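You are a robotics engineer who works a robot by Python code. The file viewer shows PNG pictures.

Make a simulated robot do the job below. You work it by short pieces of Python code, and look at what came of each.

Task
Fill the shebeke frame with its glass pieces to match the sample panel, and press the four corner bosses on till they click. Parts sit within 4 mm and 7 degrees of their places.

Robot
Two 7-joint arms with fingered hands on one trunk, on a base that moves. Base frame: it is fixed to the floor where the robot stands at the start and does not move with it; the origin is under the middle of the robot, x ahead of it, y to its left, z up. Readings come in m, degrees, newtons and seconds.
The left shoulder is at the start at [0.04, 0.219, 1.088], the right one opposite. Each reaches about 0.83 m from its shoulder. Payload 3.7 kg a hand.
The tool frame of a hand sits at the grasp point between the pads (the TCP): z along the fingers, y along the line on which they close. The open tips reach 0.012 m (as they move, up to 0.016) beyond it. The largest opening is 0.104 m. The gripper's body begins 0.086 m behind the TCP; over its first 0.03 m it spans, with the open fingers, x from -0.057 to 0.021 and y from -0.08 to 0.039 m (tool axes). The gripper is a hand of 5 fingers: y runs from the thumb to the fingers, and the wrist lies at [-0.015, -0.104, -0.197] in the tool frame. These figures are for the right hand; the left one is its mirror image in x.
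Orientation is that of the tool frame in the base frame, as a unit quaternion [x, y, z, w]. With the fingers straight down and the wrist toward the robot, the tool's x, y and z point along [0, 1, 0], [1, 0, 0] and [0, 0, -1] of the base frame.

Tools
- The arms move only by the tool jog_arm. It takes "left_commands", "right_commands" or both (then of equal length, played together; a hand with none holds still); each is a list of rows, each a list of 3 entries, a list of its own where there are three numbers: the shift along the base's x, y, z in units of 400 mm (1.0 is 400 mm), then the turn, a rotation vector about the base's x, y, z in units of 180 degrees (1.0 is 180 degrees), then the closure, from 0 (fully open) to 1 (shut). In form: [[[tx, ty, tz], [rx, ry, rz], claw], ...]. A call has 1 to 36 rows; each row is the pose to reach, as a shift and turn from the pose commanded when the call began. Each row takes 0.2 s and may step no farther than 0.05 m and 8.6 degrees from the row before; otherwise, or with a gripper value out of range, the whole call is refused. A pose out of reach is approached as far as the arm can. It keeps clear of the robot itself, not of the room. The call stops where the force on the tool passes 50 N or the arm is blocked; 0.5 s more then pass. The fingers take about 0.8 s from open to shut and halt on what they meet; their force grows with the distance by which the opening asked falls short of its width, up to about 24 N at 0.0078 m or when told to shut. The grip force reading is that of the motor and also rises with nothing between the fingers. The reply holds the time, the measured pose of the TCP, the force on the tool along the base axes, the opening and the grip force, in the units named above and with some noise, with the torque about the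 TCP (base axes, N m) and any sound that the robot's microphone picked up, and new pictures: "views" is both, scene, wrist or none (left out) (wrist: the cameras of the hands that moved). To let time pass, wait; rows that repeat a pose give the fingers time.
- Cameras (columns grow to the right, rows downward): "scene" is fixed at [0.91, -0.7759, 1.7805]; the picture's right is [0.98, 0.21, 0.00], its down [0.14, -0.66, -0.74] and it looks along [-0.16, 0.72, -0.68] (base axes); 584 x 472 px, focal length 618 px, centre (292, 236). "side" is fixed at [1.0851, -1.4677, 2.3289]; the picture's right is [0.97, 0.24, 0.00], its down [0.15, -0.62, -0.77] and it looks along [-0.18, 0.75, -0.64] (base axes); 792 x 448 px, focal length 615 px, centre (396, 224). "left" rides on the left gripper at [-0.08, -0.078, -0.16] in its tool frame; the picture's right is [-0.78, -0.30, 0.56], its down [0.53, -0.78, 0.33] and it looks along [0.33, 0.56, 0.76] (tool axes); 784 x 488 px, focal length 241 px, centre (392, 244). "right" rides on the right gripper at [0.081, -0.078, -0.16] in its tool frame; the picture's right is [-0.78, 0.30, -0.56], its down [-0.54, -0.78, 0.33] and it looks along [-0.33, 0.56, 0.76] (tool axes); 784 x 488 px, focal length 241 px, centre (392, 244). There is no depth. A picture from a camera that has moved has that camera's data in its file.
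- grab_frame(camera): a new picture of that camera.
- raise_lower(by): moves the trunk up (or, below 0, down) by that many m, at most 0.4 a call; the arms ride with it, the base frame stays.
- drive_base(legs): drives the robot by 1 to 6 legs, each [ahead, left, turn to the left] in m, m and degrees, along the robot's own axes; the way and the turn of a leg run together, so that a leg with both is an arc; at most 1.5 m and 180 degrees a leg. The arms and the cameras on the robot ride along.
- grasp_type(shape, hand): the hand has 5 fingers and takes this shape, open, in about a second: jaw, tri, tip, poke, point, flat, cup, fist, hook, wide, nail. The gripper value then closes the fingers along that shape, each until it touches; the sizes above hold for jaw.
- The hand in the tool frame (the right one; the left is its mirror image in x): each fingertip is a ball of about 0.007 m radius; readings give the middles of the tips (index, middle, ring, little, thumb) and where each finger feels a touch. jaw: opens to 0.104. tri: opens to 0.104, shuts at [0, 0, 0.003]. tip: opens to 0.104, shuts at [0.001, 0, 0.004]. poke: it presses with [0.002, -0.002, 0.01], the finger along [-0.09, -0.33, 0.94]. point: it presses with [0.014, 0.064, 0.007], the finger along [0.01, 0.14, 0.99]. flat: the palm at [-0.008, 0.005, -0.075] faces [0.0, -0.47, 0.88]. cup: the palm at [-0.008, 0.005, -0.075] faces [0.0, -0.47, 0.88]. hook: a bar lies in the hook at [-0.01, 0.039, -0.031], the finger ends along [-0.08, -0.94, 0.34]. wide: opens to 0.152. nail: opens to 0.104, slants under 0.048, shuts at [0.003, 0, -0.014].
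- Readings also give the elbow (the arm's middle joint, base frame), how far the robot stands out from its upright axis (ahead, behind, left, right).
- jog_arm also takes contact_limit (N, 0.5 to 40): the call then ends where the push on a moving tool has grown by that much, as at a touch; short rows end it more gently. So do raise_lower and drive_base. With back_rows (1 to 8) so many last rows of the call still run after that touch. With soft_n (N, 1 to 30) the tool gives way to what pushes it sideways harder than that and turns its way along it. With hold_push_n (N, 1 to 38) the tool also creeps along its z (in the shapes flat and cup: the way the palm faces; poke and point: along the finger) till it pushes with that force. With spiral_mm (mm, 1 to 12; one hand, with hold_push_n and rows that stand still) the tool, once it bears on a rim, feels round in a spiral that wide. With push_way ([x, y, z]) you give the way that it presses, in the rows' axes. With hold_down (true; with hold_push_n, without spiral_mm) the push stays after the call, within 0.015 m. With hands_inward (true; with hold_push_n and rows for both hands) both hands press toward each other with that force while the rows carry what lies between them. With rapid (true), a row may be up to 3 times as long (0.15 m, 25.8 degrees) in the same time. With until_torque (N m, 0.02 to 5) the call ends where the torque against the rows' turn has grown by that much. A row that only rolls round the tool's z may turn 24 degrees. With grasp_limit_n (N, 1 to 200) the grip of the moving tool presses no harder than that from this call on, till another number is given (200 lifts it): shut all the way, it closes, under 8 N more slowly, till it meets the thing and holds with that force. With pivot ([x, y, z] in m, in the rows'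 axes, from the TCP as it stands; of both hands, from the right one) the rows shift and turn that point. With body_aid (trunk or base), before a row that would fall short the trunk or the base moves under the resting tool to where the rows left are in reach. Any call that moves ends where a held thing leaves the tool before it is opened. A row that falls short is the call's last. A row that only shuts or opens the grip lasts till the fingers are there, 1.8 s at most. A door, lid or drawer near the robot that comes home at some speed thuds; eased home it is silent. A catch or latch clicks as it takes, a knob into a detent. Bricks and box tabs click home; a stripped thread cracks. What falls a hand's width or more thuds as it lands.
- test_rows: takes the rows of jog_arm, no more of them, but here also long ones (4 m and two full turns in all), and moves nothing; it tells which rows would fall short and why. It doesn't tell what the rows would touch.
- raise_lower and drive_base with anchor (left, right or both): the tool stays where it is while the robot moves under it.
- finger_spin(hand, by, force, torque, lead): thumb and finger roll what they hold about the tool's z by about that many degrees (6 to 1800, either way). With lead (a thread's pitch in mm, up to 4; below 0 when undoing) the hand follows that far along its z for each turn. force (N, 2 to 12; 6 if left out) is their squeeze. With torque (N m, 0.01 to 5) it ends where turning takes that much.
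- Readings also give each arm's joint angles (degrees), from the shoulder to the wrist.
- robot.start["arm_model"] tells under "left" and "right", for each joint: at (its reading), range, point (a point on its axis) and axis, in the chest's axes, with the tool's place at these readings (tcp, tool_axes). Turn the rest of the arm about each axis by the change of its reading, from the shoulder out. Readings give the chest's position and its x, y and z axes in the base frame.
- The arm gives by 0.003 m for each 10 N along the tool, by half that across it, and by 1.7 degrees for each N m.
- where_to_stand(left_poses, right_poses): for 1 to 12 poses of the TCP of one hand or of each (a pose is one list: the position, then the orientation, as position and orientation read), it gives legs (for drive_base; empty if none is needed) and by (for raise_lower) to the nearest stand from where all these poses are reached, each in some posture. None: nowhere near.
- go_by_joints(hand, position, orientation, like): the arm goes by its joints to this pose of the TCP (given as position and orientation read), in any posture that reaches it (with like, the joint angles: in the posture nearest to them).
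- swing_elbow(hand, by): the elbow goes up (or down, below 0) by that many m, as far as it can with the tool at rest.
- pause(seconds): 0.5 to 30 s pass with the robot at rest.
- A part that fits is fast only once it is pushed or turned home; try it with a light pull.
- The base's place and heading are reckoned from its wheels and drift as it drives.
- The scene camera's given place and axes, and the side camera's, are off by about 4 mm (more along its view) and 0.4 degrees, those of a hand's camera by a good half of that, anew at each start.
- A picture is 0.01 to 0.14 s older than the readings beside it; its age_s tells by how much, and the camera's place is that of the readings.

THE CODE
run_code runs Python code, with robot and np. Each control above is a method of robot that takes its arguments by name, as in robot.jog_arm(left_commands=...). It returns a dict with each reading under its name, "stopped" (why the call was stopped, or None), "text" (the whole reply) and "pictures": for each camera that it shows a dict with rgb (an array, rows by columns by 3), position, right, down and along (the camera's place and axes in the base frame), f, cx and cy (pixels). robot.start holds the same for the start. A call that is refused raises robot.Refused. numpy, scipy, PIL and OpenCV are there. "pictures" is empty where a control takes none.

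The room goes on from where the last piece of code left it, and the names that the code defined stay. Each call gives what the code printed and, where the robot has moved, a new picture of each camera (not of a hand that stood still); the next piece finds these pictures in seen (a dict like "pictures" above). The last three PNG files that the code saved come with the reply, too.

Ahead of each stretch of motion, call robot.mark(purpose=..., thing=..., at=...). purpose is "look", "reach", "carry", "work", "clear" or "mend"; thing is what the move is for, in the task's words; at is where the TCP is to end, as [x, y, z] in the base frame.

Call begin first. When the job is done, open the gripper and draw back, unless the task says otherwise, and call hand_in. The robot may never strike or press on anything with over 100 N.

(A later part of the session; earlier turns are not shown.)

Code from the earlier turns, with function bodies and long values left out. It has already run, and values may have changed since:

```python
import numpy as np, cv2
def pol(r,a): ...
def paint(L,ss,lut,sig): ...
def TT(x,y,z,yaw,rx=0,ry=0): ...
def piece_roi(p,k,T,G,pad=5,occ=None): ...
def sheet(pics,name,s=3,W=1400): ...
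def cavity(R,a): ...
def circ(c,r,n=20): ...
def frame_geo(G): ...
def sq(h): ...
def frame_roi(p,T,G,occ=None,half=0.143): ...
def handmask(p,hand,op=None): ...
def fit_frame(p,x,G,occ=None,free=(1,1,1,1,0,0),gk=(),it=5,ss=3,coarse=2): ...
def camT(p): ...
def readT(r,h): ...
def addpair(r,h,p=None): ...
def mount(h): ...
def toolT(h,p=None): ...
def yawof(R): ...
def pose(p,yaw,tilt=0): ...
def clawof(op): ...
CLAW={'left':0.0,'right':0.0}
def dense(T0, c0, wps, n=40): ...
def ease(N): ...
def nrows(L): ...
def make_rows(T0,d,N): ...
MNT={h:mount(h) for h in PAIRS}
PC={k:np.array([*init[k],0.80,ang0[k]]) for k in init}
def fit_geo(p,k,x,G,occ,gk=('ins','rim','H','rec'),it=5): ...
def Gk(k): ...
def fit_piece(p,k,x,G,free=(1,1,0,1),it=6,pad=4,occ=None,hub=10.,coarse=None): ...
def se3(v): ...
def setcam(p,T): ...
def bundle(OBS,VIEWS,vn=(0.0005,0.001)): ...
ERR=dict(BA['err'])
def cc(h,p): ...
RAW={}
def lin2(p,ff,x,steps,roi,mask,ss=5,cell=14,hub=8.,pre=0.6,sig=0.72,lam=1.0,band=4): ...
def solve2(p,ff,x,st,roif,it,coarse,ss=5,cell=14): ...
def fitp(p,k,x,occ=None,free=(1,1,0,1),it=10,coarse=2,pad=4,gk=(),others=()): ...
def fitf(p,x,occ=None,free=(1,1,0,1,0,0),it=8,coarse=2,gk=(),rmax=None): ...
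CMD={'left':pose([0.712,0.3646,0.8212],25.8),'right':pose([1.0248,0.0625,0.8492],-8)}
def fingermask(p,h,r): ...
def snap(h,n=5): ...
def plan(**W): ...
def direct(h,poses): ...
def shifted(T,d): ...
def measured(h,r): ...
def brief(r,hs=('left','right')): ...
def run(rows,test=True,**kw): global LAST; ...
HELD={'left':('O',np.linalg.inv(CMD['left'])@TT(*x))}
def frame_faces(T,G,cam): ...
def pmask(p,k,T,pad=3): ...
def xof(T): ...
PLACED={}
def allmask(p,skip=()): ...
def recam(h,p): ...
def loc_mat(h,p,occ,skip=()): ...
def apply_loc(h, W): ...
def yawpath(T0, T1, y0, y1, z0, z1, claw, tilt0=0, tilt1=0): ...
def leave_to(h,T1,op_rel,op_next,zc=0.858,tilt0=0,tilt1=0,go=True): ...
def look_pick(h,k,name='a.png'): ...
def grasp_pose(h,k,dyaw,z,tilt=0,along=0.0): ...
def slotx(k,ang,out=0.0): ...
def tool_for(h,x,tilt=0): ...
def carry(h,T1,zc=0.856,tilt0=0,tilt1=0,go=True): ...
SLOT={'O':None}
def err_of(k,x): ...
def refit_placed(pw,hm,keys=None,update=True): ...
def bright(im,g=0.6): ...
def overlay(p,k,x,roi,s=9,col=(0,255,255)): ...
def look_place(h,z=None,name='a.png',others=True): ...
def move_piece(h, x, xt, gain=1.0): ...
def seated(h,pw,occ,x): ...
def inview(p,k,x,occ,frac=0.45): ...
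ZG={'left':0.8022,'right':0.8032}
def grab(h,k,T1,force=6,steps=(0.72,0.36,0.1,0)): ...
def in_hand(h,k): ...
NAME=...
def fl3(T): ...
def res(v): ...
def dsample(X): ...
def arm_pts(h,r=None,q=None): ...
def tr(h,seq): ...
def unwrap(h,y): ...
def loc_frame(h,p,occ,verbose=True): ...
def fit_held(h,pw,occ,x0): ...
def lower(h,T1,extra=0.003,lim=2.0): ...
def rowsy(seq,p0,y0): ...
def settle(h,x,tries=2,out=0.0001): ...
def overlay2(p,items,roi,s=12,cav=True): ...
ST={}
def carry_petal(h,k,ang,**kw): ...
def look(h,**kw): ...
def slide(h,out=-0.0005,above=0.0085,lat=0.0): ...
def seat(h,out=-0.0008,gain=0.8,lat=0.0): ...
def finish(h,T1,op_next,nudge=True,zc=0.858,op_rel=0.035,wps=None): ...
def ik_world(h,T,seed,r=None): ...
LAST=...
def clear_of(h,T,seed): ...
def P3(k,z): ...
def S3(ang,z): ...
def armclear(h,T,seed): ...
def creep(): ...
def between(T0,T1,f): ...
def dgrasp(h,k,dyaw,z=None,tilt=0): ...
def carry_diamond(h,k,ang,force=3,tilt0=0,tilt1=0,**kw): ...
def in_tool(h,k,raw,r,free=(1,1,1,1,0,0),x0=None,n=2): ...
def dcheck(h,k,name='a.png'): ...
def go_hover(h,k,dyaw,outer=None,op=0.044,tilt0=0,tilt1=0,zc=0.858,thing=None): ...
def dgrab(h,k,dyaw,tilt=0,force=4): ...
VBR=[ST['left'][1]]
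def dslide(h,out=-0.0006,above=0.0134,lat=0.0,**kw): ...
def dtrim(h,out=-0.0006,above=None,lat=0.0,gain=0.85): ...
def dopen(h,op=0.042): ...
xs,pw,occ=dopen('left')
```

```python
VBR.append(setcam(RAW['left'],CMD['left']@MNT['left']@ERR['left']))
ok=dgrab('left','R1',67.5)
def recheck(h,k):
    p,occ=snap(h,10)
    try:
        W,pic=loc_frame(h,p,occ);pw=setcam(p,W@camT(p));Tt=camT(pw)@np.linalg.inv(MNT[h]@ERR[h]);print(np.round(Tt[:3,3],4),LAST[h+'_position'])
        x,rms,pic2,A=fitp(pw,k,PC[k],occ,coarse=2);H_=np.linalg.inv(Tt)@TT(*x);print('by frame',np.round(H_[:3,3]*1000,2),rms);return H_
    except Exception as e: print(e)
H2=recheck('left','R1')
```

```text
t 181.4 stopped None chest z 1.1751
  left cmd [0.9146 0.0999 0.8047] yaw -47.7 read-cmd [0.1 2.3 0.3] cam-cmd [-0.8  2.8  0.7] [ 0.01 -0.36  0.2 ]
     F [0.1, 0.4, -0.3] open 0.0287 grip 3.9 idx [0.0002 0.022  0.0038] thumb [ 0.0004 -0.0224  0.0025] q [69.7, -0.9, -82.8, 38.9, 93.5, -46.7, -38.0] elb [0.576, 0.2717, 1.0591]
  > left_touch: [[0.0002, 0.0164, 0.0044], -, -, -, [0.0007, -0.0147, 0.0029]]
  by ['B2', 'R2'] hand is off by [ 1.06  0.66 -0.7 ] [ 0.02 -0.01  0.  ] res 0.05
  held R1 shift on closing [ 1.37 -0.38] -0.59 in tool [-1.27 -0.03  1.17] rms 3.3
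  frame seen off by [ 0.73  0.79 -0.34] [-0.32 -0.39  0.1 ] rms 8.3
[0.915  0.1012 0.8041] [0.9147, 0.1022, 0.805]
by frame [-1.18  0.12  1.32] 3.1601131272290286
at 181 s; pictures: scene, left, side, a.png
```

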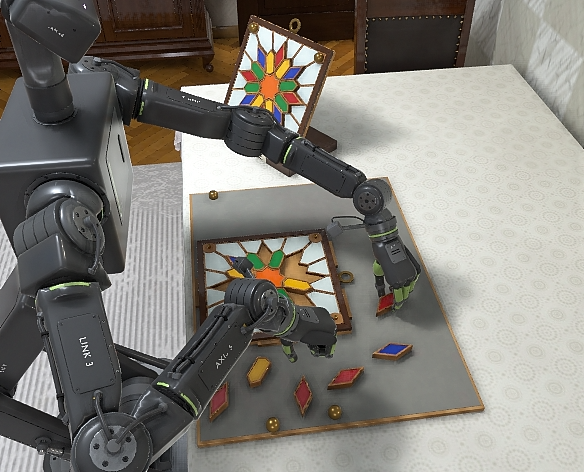

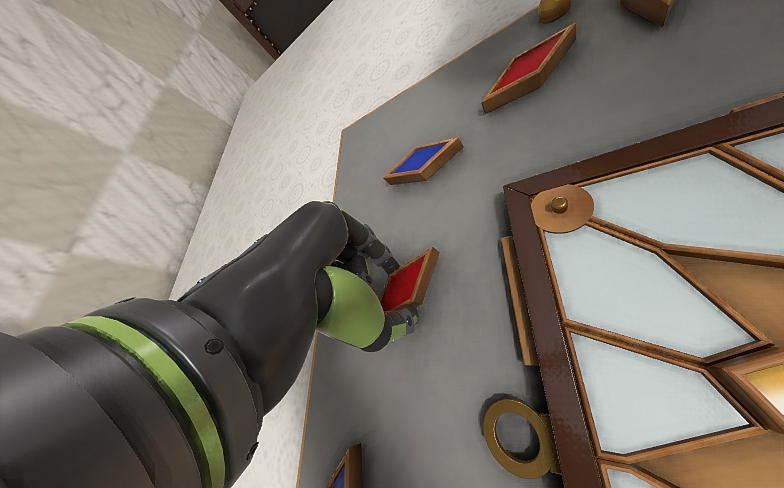

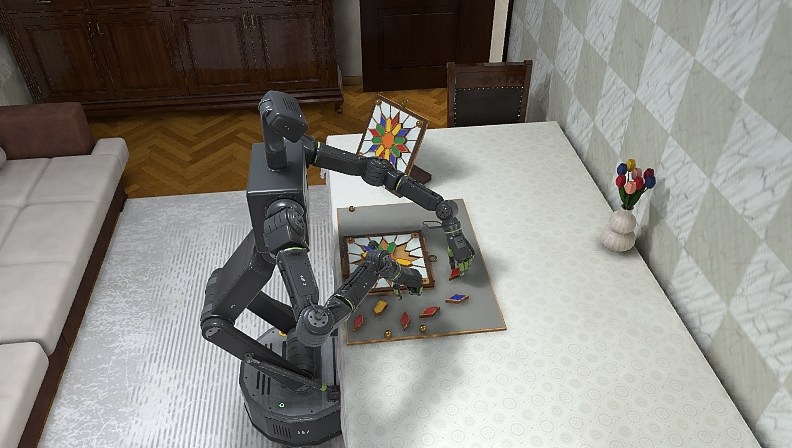

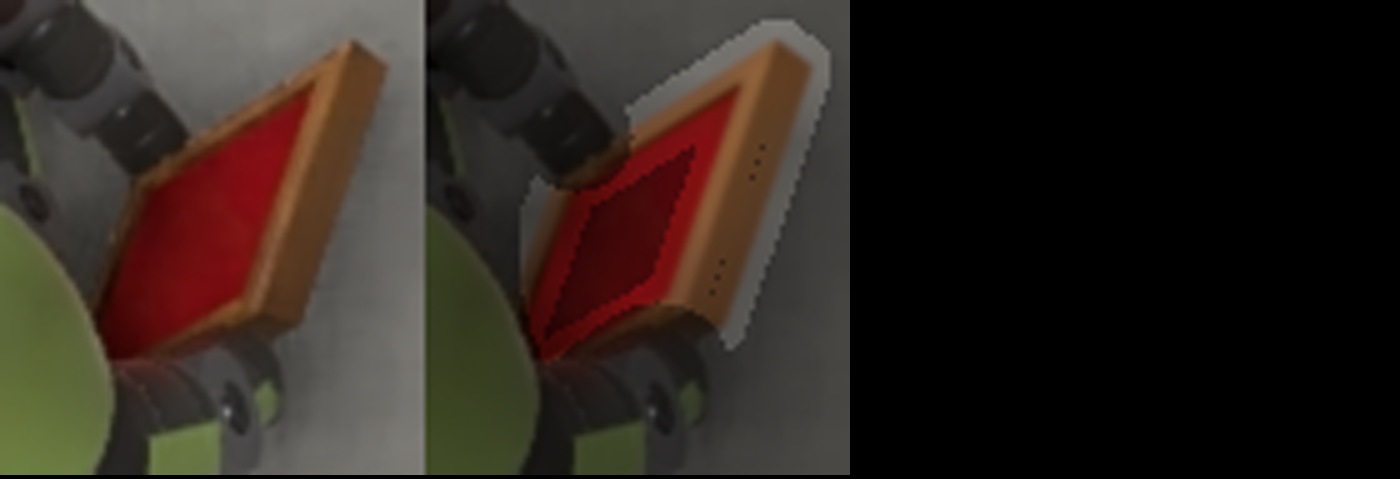

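```python
VBR.append(setcam(RAW['left'],CMD['left']@MNT['left']@ERR['left']))
x=carry_diamond('left','R1',180,force=3.5)
if x is not None:
    e=err_of('R1',x)
    if 2<e[0]<10 and abs(e[1])<5 and abs(e[2])<3: x=dslide('left',above=0.0138)
```

```text
to [0.5791, 0.0679, 0.8319] -91.26951651911348
t 184.2 stopped None chest z 1.1752
  left cmd [0.5791 0.0679 0.8319] yaw -91.3 read-cmd [-2.2  2.1  1.2] cam-cmd [-3.1  4.2  0.7] [-0.3  -0.26  0.24]
     F [0.4, 0.4, -0.7] open 0.029 grip 3.8 idx [-0.0001  0.0206  0.0049] thumb [ 0.0004 -0.0224  0.0025] q [68.1, 35.8, -96.0, 121.1, 82.9, -49.9, -31.0] elb [0.4642, 0.4371, 1.0629]
  > left_touch: [[-0.0004, 0.0161, 0.0042], -, -, -, [0.0005, -0.0152, 0.0028]]
  frame seen off by [ 3.93 -3.37 -0.97] [-0.27  0.44  0.15] rms 5.7
  held R1 out/left/turn [ 7.49 -4.09  0.28] above seat 18.7 lowest over white 11.8 | vs grasp [ 0.17 -0.18] [0.   1.12] rms 3.9
   laid O out/left/turn [-0.22 -0.33 -0.37] was [-0.12  0.05 -0.22] rms 4.1
   laid G2 out/left/turn [ 0.02 -0.22  0.73] was [ 0.18 -0.6   0.47] rms 4.6
   laid Y2 out/left/turn [-0.14  0.58 -1.83] was [-0.32  0.12 -2.09] rms 5.0
   laid G1 out/left/turn [-0.12 -0.21 -0.32] was [ 0.38 -0.33 -0.96] rms 3.2
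   laid B4 out/left/turn [-1.04  0.42 -0.46] was [-0.96  0.24 -0.55] rms 5.9
t 185.2 stopped None chest z 1.1753
  left cmd [0.5842 0.0701 0.8277] yaw -91.3 read-cmd [ 2.6 -2.1  2. ] cam-cmd [ 1.2 -1.5 -0.1] [-0.18 -0.03 -0.18]
     F [-0.8, 0.3, 2.0] open 0.0292 grip 3.4 idx [-0.0001  0.0206  0.0049] thumb [ 0.0004 -0.0224  0.0025] q [67.9, 34.3, -95.7, 118.2, 84.5, -50.1, -33.3] elb [0.4722, 0.4319, 1.0601]
  > left_touch: [[0.0003, 0.0159, 0.004], -, -, -, [0.0006, -0.0154, 0.0032]]
  frame seen off by [-0.38  1.95  0.19] [0.24 0.35 0.17] rms 5.6
  held R1 out/left/turn [ 0.2   1.48 -0.24] above seat 13.4 lowest over white 5.8 | vs grasp [-0.19 -0.32] [0.   2.28] rms 4.4
   laid O out/left/turn [ 0.63 -0.32  0.79] was [-0.22 -0.33 -0.37] rms 4.0
   laid G2 out/left/turn [ 0.13 -0.27  0.71] was [ 0.02 -0.22  0.73] rms 4.5
   laid Y1 out/left/turn [ 0.09  0.5  -1.01] was [ 0.11  0.38 -0.18] rms 4.7
   laid Y2 out/left/turn [ 0.19  0.62 -1.59] was [-0.14  0.58 -1.83] rms 5.2
   laid G1 out/left/turn [-0.04 -0.22 -0.5 ] was [-0.12 -0.21 -0.32] rms 3.7
   laid B4 out/left/turn [-0.93  0.42 -0.43] was [-1.04  0.42 -0.46] rms 6.2
at 185 s; pictures: scene, left, side, a.png
```

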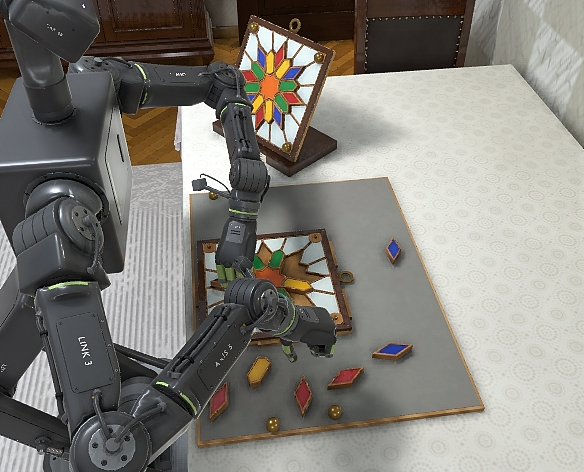

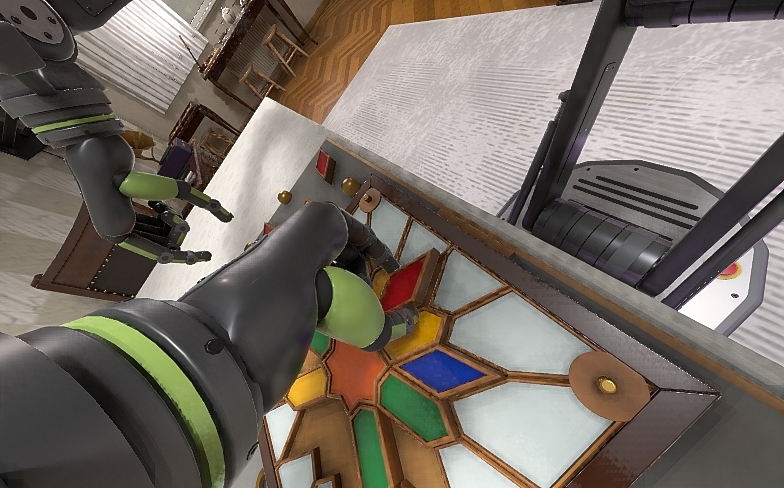

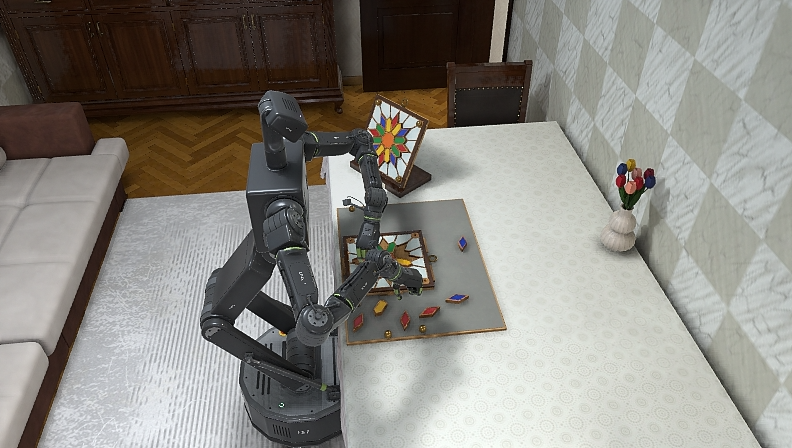

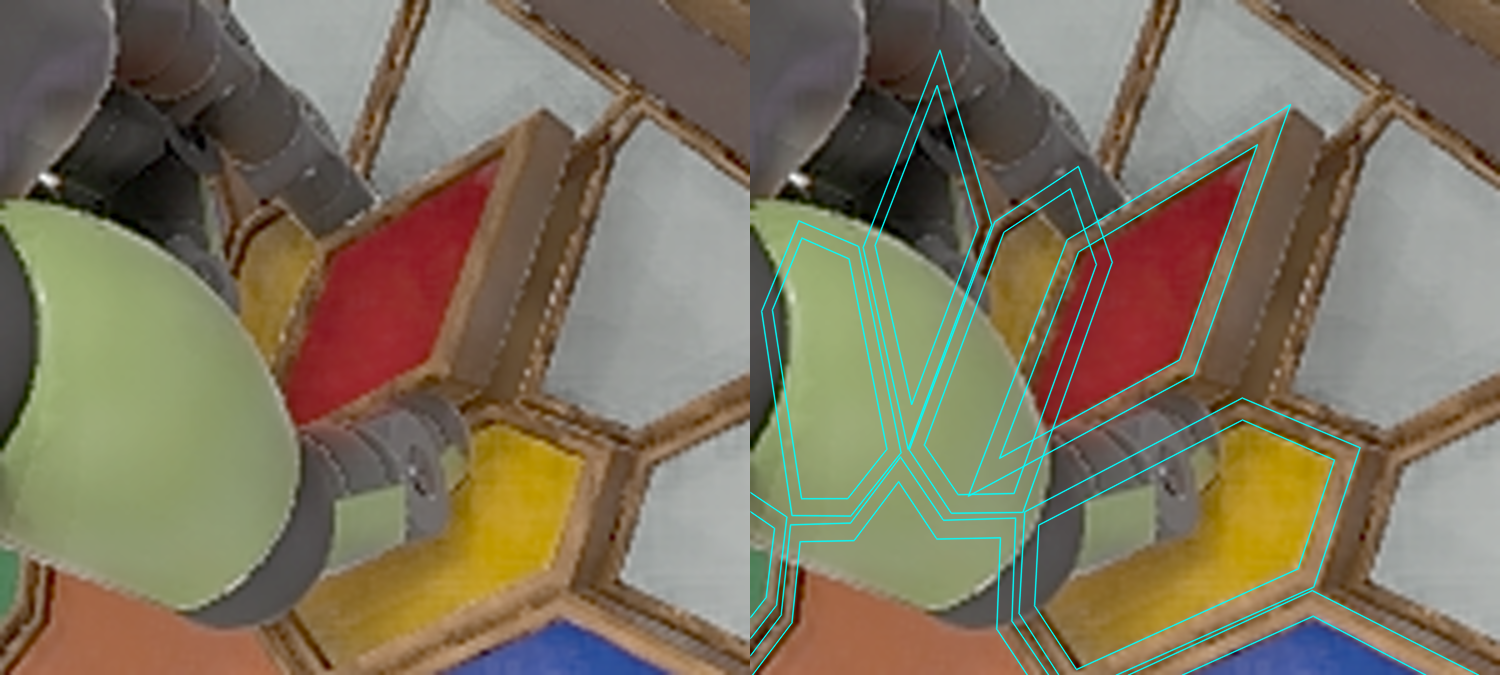

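```python
VBR.append(ST['left'][1])
x=ST['left'][0];t=slotx('R1',180,-0.0005);t[2]+=0.0135
T1=move_piece('left',x,t,gain=0.9)
r=run(direct('left',[(shifted(T1,[0,0,0.0015]),1),(T1,1)]));x=look('left')
```

```text
t 185.9 stopped None chest z 1.1752
  left cmd [0.5844 0.07   0.8274] yaw -91.3 read-cmd [ 3.6 -0.7  1.6] cam-cmd [ 1.7 -0.2 -0.4] [-0.13 -0.14 -0.27]
     F [0.3, -0.7, 3.0] open 0.0292 grip 3.5 idx [-0.0001  0.0206  0.0049] thumb [ 0.0004 -0.0224  0.0025] q [67.9, 34.3, -95.6, 118.0, 84.8, -50.2, -33.7] elb [0.4684, 0.4327, 1.0635]
  > left_touch: [[-0.0004, 0.0161, 0.005], -, -, -, [-0.0023, -0.0199, 0.0073]]
  frame seen off by [-2.5   0.52 -0.02] [0.16 0.34 0.14] rms 5.8
  held R1 out/left/turn [-2.54  1.18 -0.19] above seat 13.3 lowest over white 5.5 | vs grasp [-0.17 -0.34] [ 0.   -2.57] rms 4.7
   laid G2 out/left/turn [ 0.06 -0.26  0.66] was [ 0.13 -0.27  0.71] rms 4.5
   laid Y1 out/left/turn [ 0.01  0.37 -0.98] was [ 0.09  0.5  -1.01] rms 4.8
   laid Y2 out/left/turn [ 0.28  0.63 -1.4 ] was [ 0.19  0.62 -1.59] rms 5.1
   laid G1 out/left/turn [-0.12 -0.26 -0.36] was [-0.04 -0.22 -0.5 ] rms 4.1
   laid B4 out/left/turn [-1.    0.48 -0.55] was [-0.93  0.42 -0.43] rms 6.4
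at 186 s; pictures: scene, side, a.png
```

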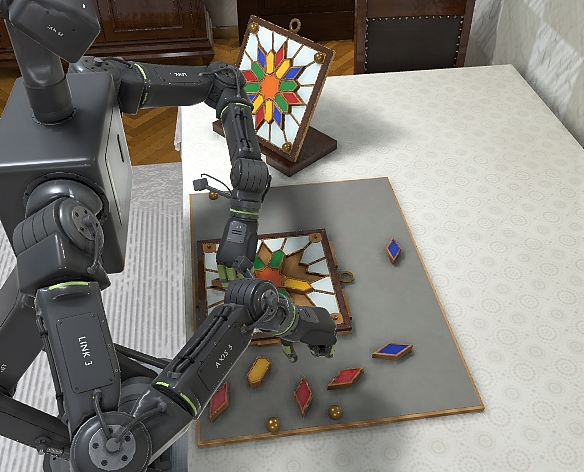

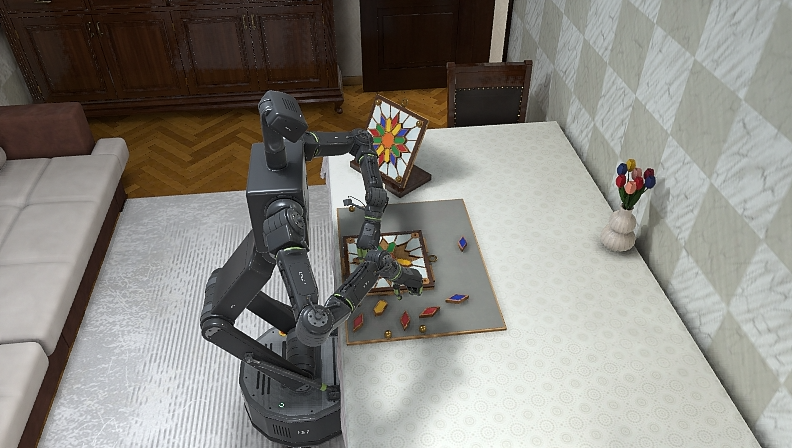

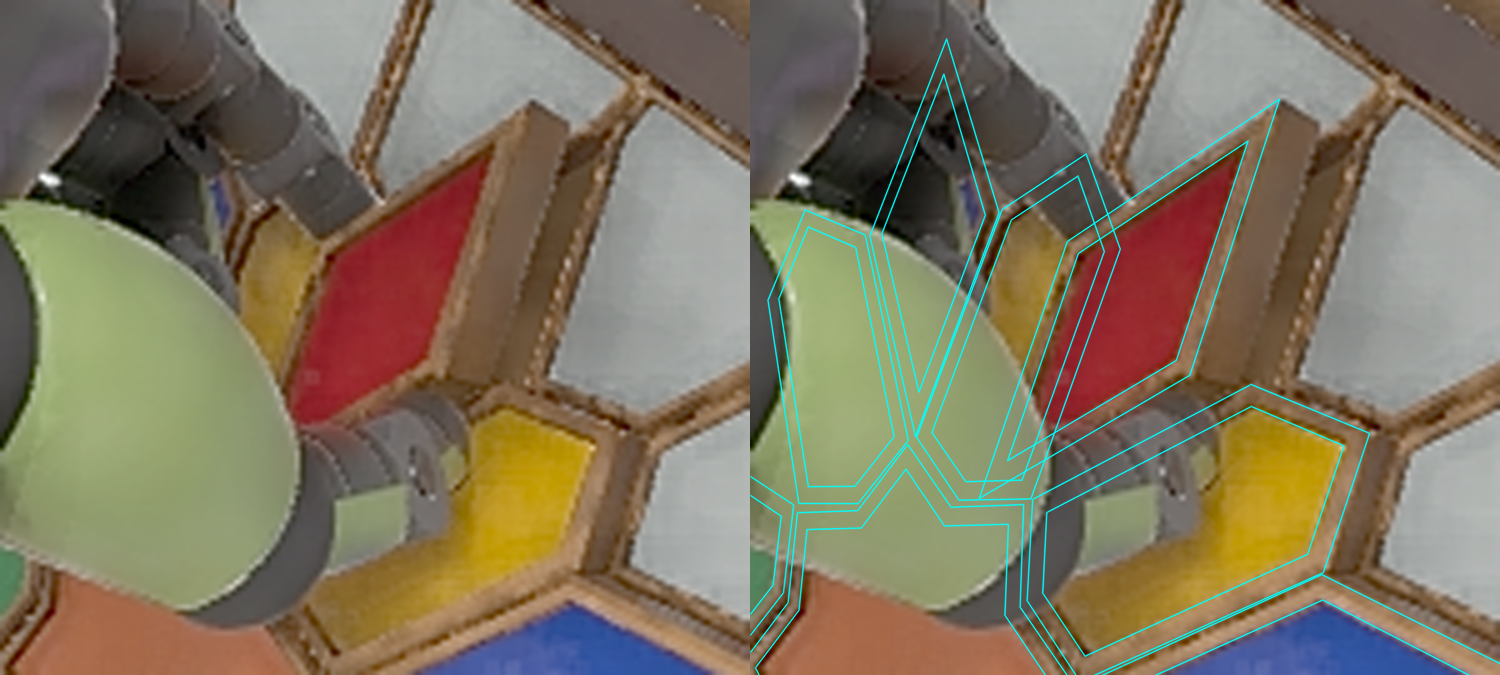

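```python
x=dtrim('left',out=-0.0006,above=0.0143,gain=0.75)
```

```text
t 187.2 stopped None chest z 1.1752
  left cmd [0.5851 0.0701 0.8282] yaw -91.3 read-cmd [ 1.3 -0.3  1.7] cam-cmd [0.3 1.6 0.5] [-0.52 -0.2   0.31]
     F [0.6, 0.4, -0.6] open 0.0293 grip 3.9 idx [-0.0006  0.0222  0.004 ] thumb [ 0.0008 -0.0216  0.0025] q [67.6, 35.1, -95.6, 118.6, 84.4, -49.7, -33.4] elb [0.4672, 0.4348, 1.0626]
  > left_touch: [[0.0001, 0.0167, 0.0038], -, -, -, [-0.0002, -0.0161, 0.0042]]
  frame seen off by [ 0.28 -0.85  0.77] [-0.36  0.69  0.09] rms 5.6
  held R1 out/left/turn [-1.71 -0.37  0.32] above seat 13.4 lowest over white 6.2 | vs grasp [ 0.41 -0.09] [0.   1.66] rms 4.3
   laid G2 out/left/turn [ 0.09 -0.32  0.62] was [ 0.06 -0.26  0.66] rms 4.2
   laid Y2 out/left/turn [ 0.27  0.75 -1.79] was [ 0.28  0.63 -1.4 ] rms 5.1
   laid G1 out/left/turn [ 0.02 -0.24 -0.5 ] was [-0.12 -0.26 -0.36] rms 3.8
   laid B4 out/left/turn [-0.98  0.41 -0.45] was [-1.    0.48 -0.55] rms 6.0
at 187 s; pictures: scene, side, a.png
```

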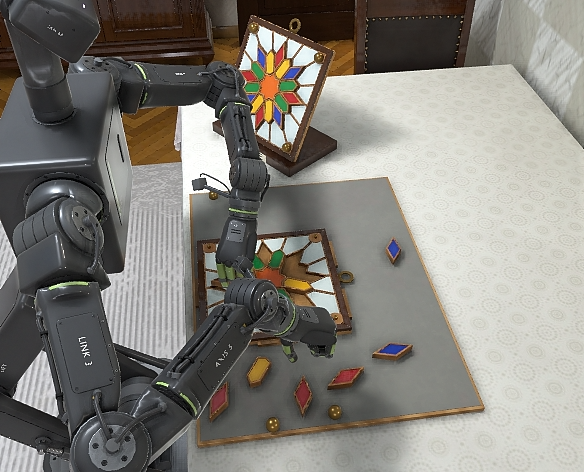

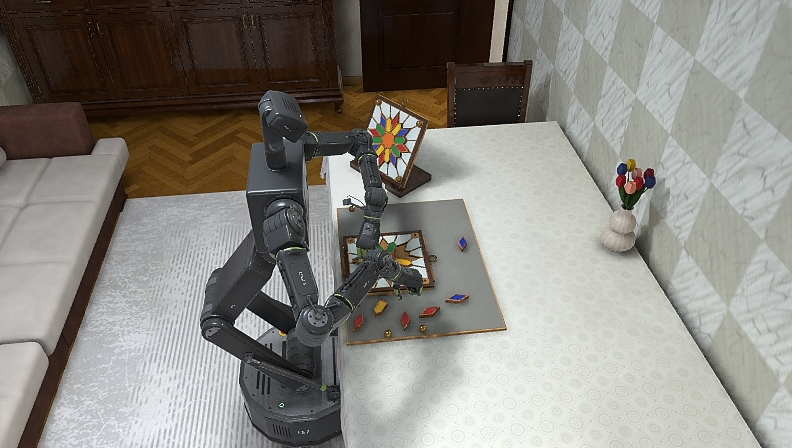

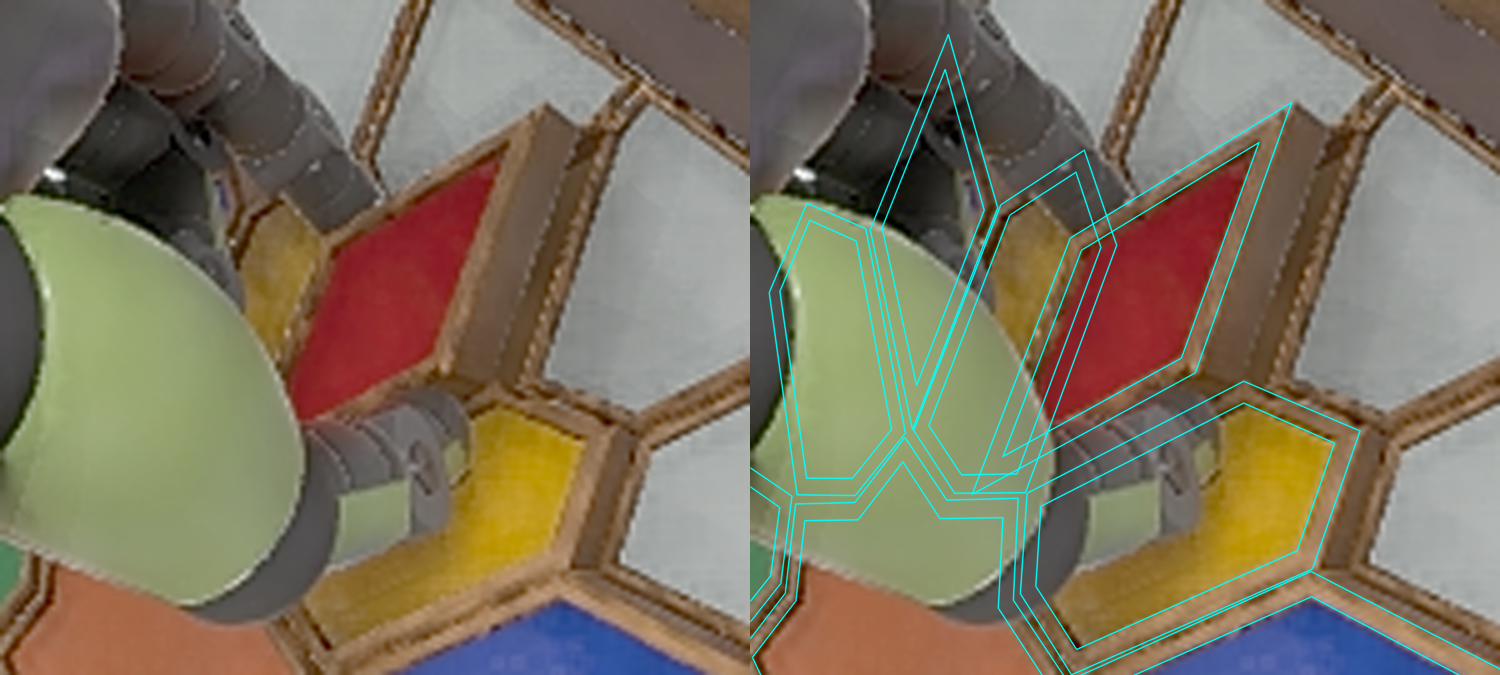

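```python
x=dtrim('left',out=-0.0005,lat=0.0001,gain=0.9)
```

```text
t 187.7 stopped None chest z 1.1752
  left cmd [0.584  0.0699 0.8273] yaw -91.2 read-cmd [ 1.6 -0.7  0.6] cam-cmd [-0.2  1.1  0.3] [-0.47 -0.09 -0.22]
     F [-0.6, 0.5, 0.9] open 0.0293 grip 2.9 idx [-0.0006  0.0222  0.004 ] thumb [ 0.0008 -0.0216  0.0025] q [67.6, 34.9, -95.6, 118.6, 84.6, -49.9, -33.7] elb [0.4664, 0.435, 1.0626]
  > left_touch: [[0.0002, 0.0159, 0.0038], -, -, -, [-0.0001, -0.0168, 0.0048]]
  frame seen off by [ 0.13 -0.49  0.17] [-0.17  0.62  0.13] rms 5.6
  held R1 out/left/turn [-0.34 -0.42  0.2 ] above seat 13.0 lowest over white 6.2 | vs grasp [ 0.16 -0.22] [0.  1.1] rms 4.7
   laid G2 out/left/turn [ 0.07 -0.21  0.64] was [ 0.09 -0.32  0.62] rms 4.3
   laid Y2 out/left/turn [ 0.19  0.71 -1.77] was [ 0.27  0.75 -1.79] rms 5.1
   laid G1 out/left/turn [-0.05 -0.22 -0.53] was [ 0.02 -0.24 -0.5 ] rms 3.5
   laid B4 out/left/turn [-0.85  0.1  -0.26] was [-0.98  0.41 -0.45] rms 6.1
at 188 s; pictures: scene, side, a.png
```

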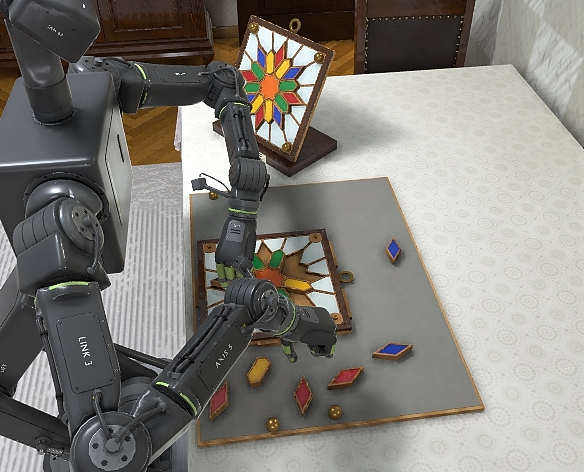

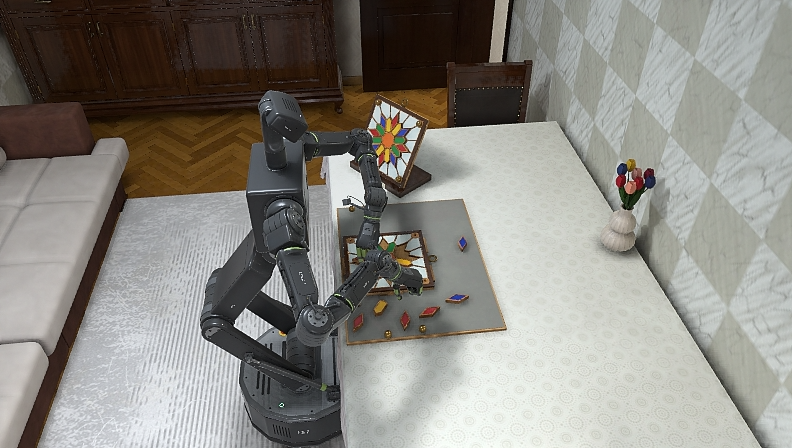

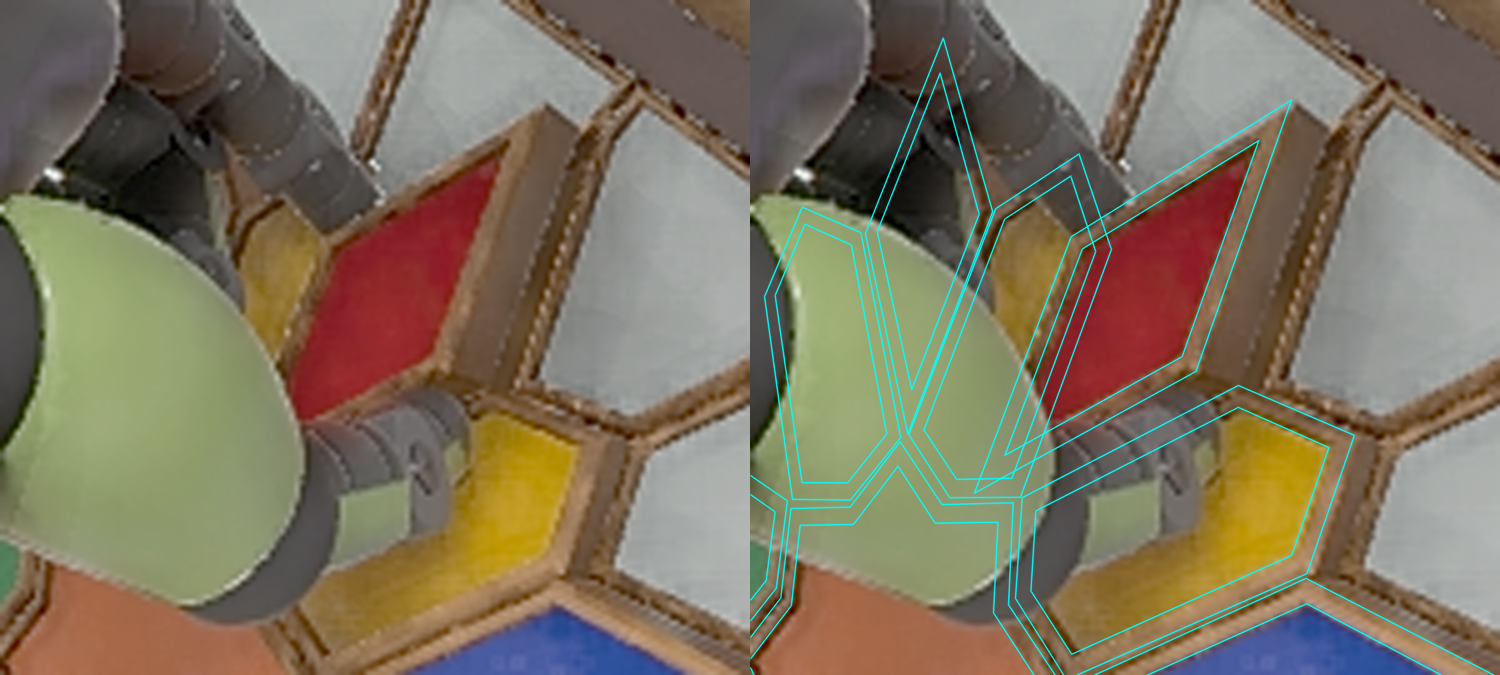

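```python
xs,pw,occ=dopen('left');VBR.append(pw)
```

```text
t 189.0 stopped None chest z 1.1752
  left cmd [0.5838 0.0704 0.8269] yaw -91.1 read-cmd [ 2.  -1.4  0.9] cam-cmd [0.1 0.4 0.6] [-0.5  -0.09 -0.42]
     F [0.7, -0.5, 0.2] open 0.0429 grip 0.1 idx [-0.0002  0.0275  0.0041] thumb [ 0.0017 -0.0291  0.0022] q [67.6, 34.9, -95.6, 118.6, 84.7, -49.9, -33.8] elb [0.4664, 0.435, 1.0626]
  frame seen off by [-0.17  0.99 -0.36] [ 0.41  0.73 -0.04] rms 6.0
  as seated [-1.1   0.82  0.3 ] rms 4.7 | free [-1.55  2.03  0.11] dz -2.1 [1.6 0. ] rms 4.6
at 189 s; pictures: scene, left, side, a.png
```

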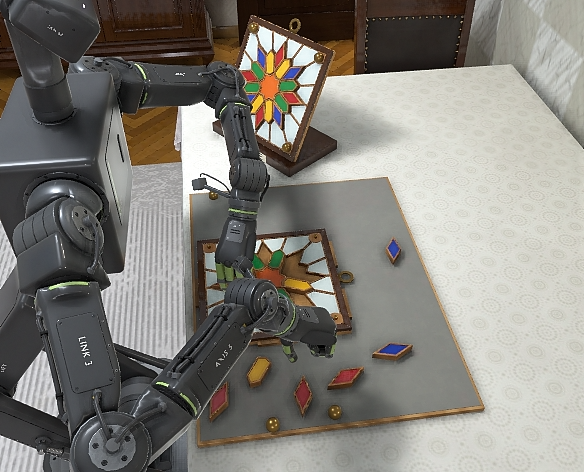

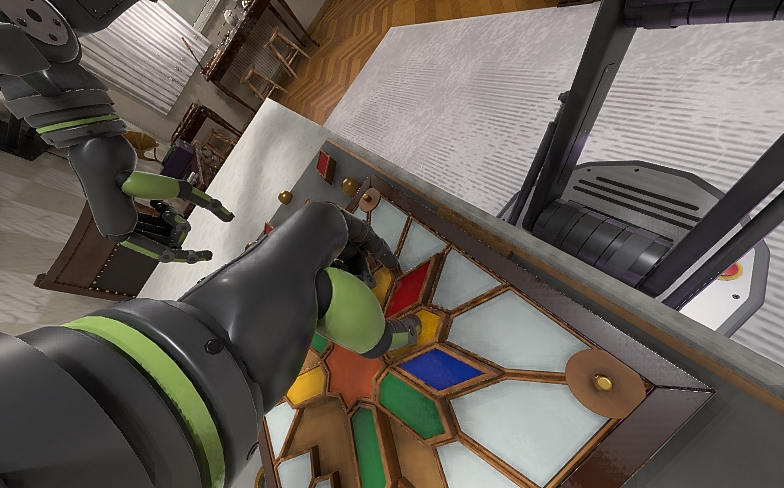

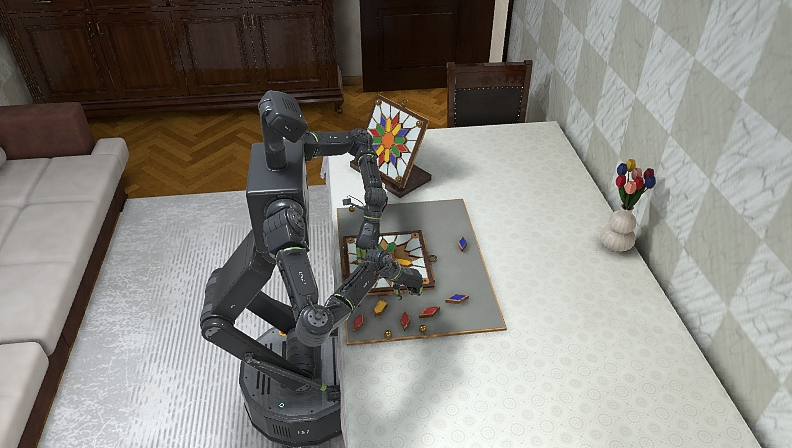

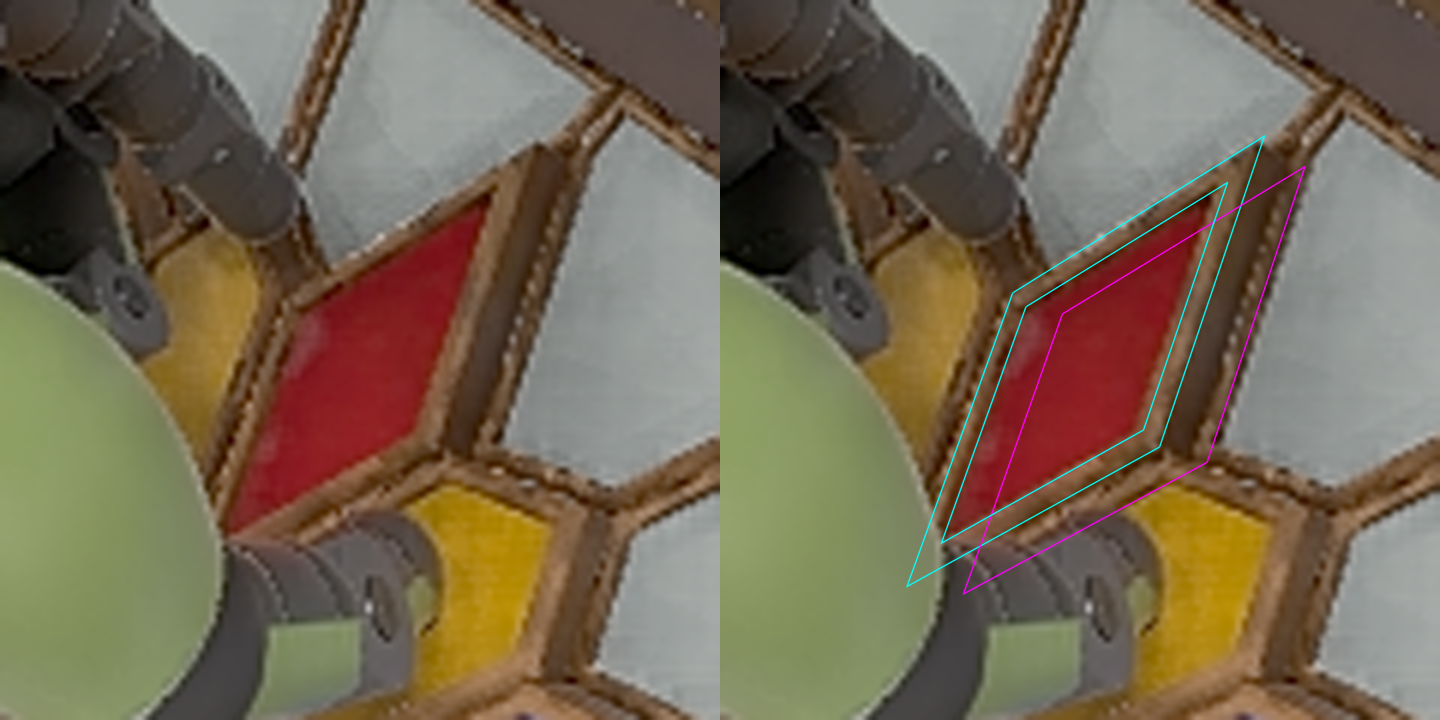

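```python
r=go_hover('left','B1',-67.5,outer=96)
def path(h,T1,c1=None,zc=0.858,y0=None,y1=None,t0=0,t1=0,n=6,c0=None):
    T0=CMD[h];c0=CLAW[h] if c0 is None else c0;c1=c0 if c1 is None else c1
    y0=unwrap(h,yawof(T0[:3,:3])) if y0 is None else y0;y1=unwrap(h,yawof(T1[:3,:3])) if y1 is None else y1
    w=[]
    if T0[2,3]<zc-0.004: w.append((shifted(T0,[0,0,zc-T0[2,3]]),c0))
    for f in np.linspace(0,1,n+1)[1:]:
        p=T0[:3,3]*(1-f)+T1[:3,3]*f;p[2]=max(zc,T0[2,3])*(1-f)+zc*f
        w.append((pose(p,y0*(1-f)+y1*f,t0*(1-f)+t1*f),c0*(1-f)+c1*f))
    w.append((T1,c1));return w
print(yawof(pose([0,0,0],-12,-15)[:3,:3]))
for tl in (0,-8,-12,-15):
    Th=grasp_pose('right','Y3',90,0.828,tl);Tg=grasp_pose('right','Y3',90,ZG['right'],tl)
    rows=plan(right=path('right',Th,clawof(0.043),t1=tl,n=2)+[(Tg,clawof(0.043))])
    print(tl,np.round(Tg[:3,3],4),len(rows['right_commands']),robot.test_rows(**rows)['text'][:300])
```

```text
t 193.5 stopped None chest z 1.1734
  left cmd [0.9115 0.2629 0.828 ] yaw 28.6 read-cmd [ 0.6 -0.2  1.6] cam-cmd [-0.8 -0.7 -0.8] [ 0.25 -0.34  0.29]
     F [0.2, 0.2, 0.6] open 0.0443 grip 0.0 idx [0.0001 0.0278 0.0039] thumb [ 0.0017 -0.0291  0.0022] q [68.9, 13.7, -80.7, 62.8, 35.7, -65.9, 66.5] elb [0.545, 0.3476, 1.0564]
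  by [] hand is off by [0. 0. 0.] [0. 0. 0.] res None
   B1 [ 0.9097  0.2641  0.8028 95.5577] moved [-2.2  2. ] -0.6 rms 4.5
-12.0
0 [ 0.6956 -0.1236  0.8032] 10 right hand would fall short: row 5, 6, 7, 8 (row 5: joint 4 at its end (1 is at the shoulder); short by 0.006 m and 2.0 degrees; another posture of the arm reaches the last pose; with body_aid the robot looks for a place from which the rows are in reach)
right fingertips at the last pose, as now ben
-8 [ 0.6957 -0.1231  0.8032] 10 every row is in reach
right fingertips at the last pose, as now bent (base frame): [[0.723, -0.129, 0.801], [0.691, -0.123, 0.854], [0.684, -0.138, 0.863], [0.68, -0.148, 0.871], [0.666, -0.117, 0.802]]
-12 [ 0.6957 -0.1229  0.8031] 10 every row is in reach
right fingertips at the last pose, as now bent (base frame): [[0.723, -0.129, 0.801], [0.691, -0.12, 0.854], [0.685, -0.134, 0.864], [0.681, -0.143, 0.872], [0.666, -0.117, 0.802]]
-15 [ 0.6957 -0.1227  0.8031] 10 every row is in reach
right fingertips at the last pose, as now bent (base frame): [[0.723, -0.129, 0.801], [0.692, -0.117, 0.854], [0.686, -0.131, 0.865], [0.682, -0.139, 0.873], [0.666, -0.117, 0.802]]
at 193 s; pictures: scene, left, side, a.png
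```

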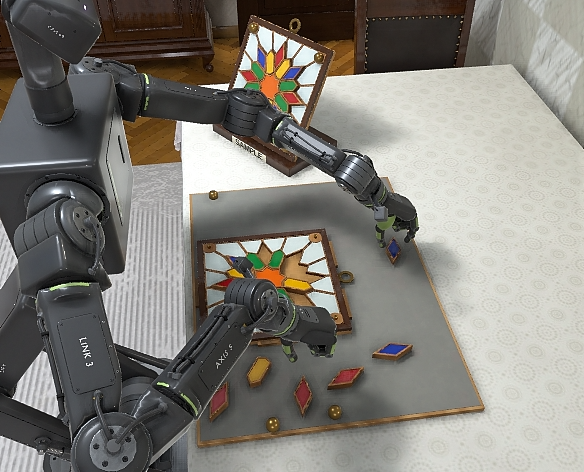

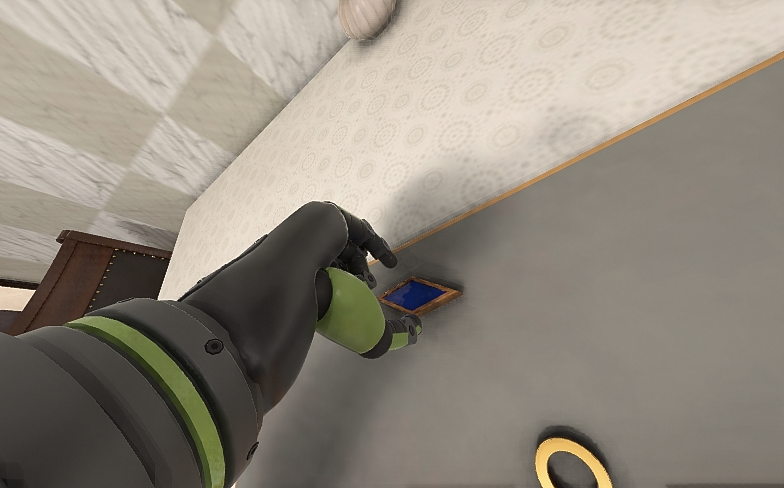

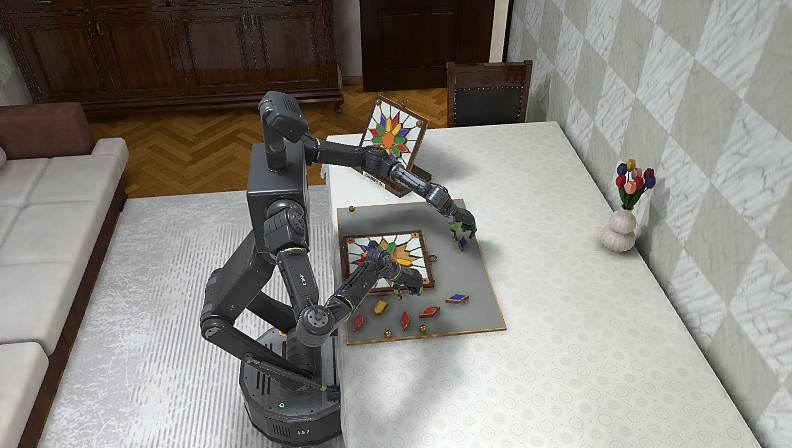

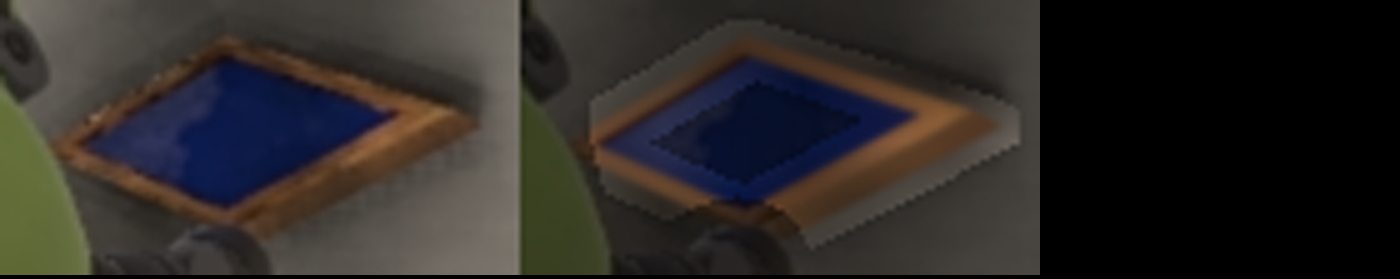

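```python
TL=-10
Th=grasp_pose('right','Y3',90,0.828,TL)
robot.mark(purpose='reach',thing=NAME['Y'],at=fl3(grasp_pose('right','Y3',90,ZG['right'],TL)))
r=run(plan(right=path('right',Th,clawof(0.043),t1=TL,n=2)))
look_pick('right','Y3')
```

```text
t 196.1 stopped None chest z 1.1742
  right cmd [ 0.6957 -0.123   0.8279] yaw -11.9 read-cmd [-1.7  0.8  3.4] cam-cmd [-1.2  1.   2.5] [0.11 0.02 0.23]
     F [1.0, -1.2, 0.0] open 0.0428 grip 0.1 idx [-0.0007  0.0293  0.004 ] thumb [ 0.0005 -0.0289  0.003 ] q [69.7, 45.1, -107.6, 138.9, 32.7, -111.6, 124.5] elb [0.7195, -0.3388, 1.0778]
  by ['R4', 'R3', 'R2', 'B2'] hand is off by [-0.93  0.73  1.21] [ 0.02 -0.03  0.06] res 0.12
   Y3 [   0.6962   -0.1232    0.8028 -101.9321] moved [0.2 0.5] -0.1 rms 3.0
at 196 s; pictures: scene, right, side, a.png
```

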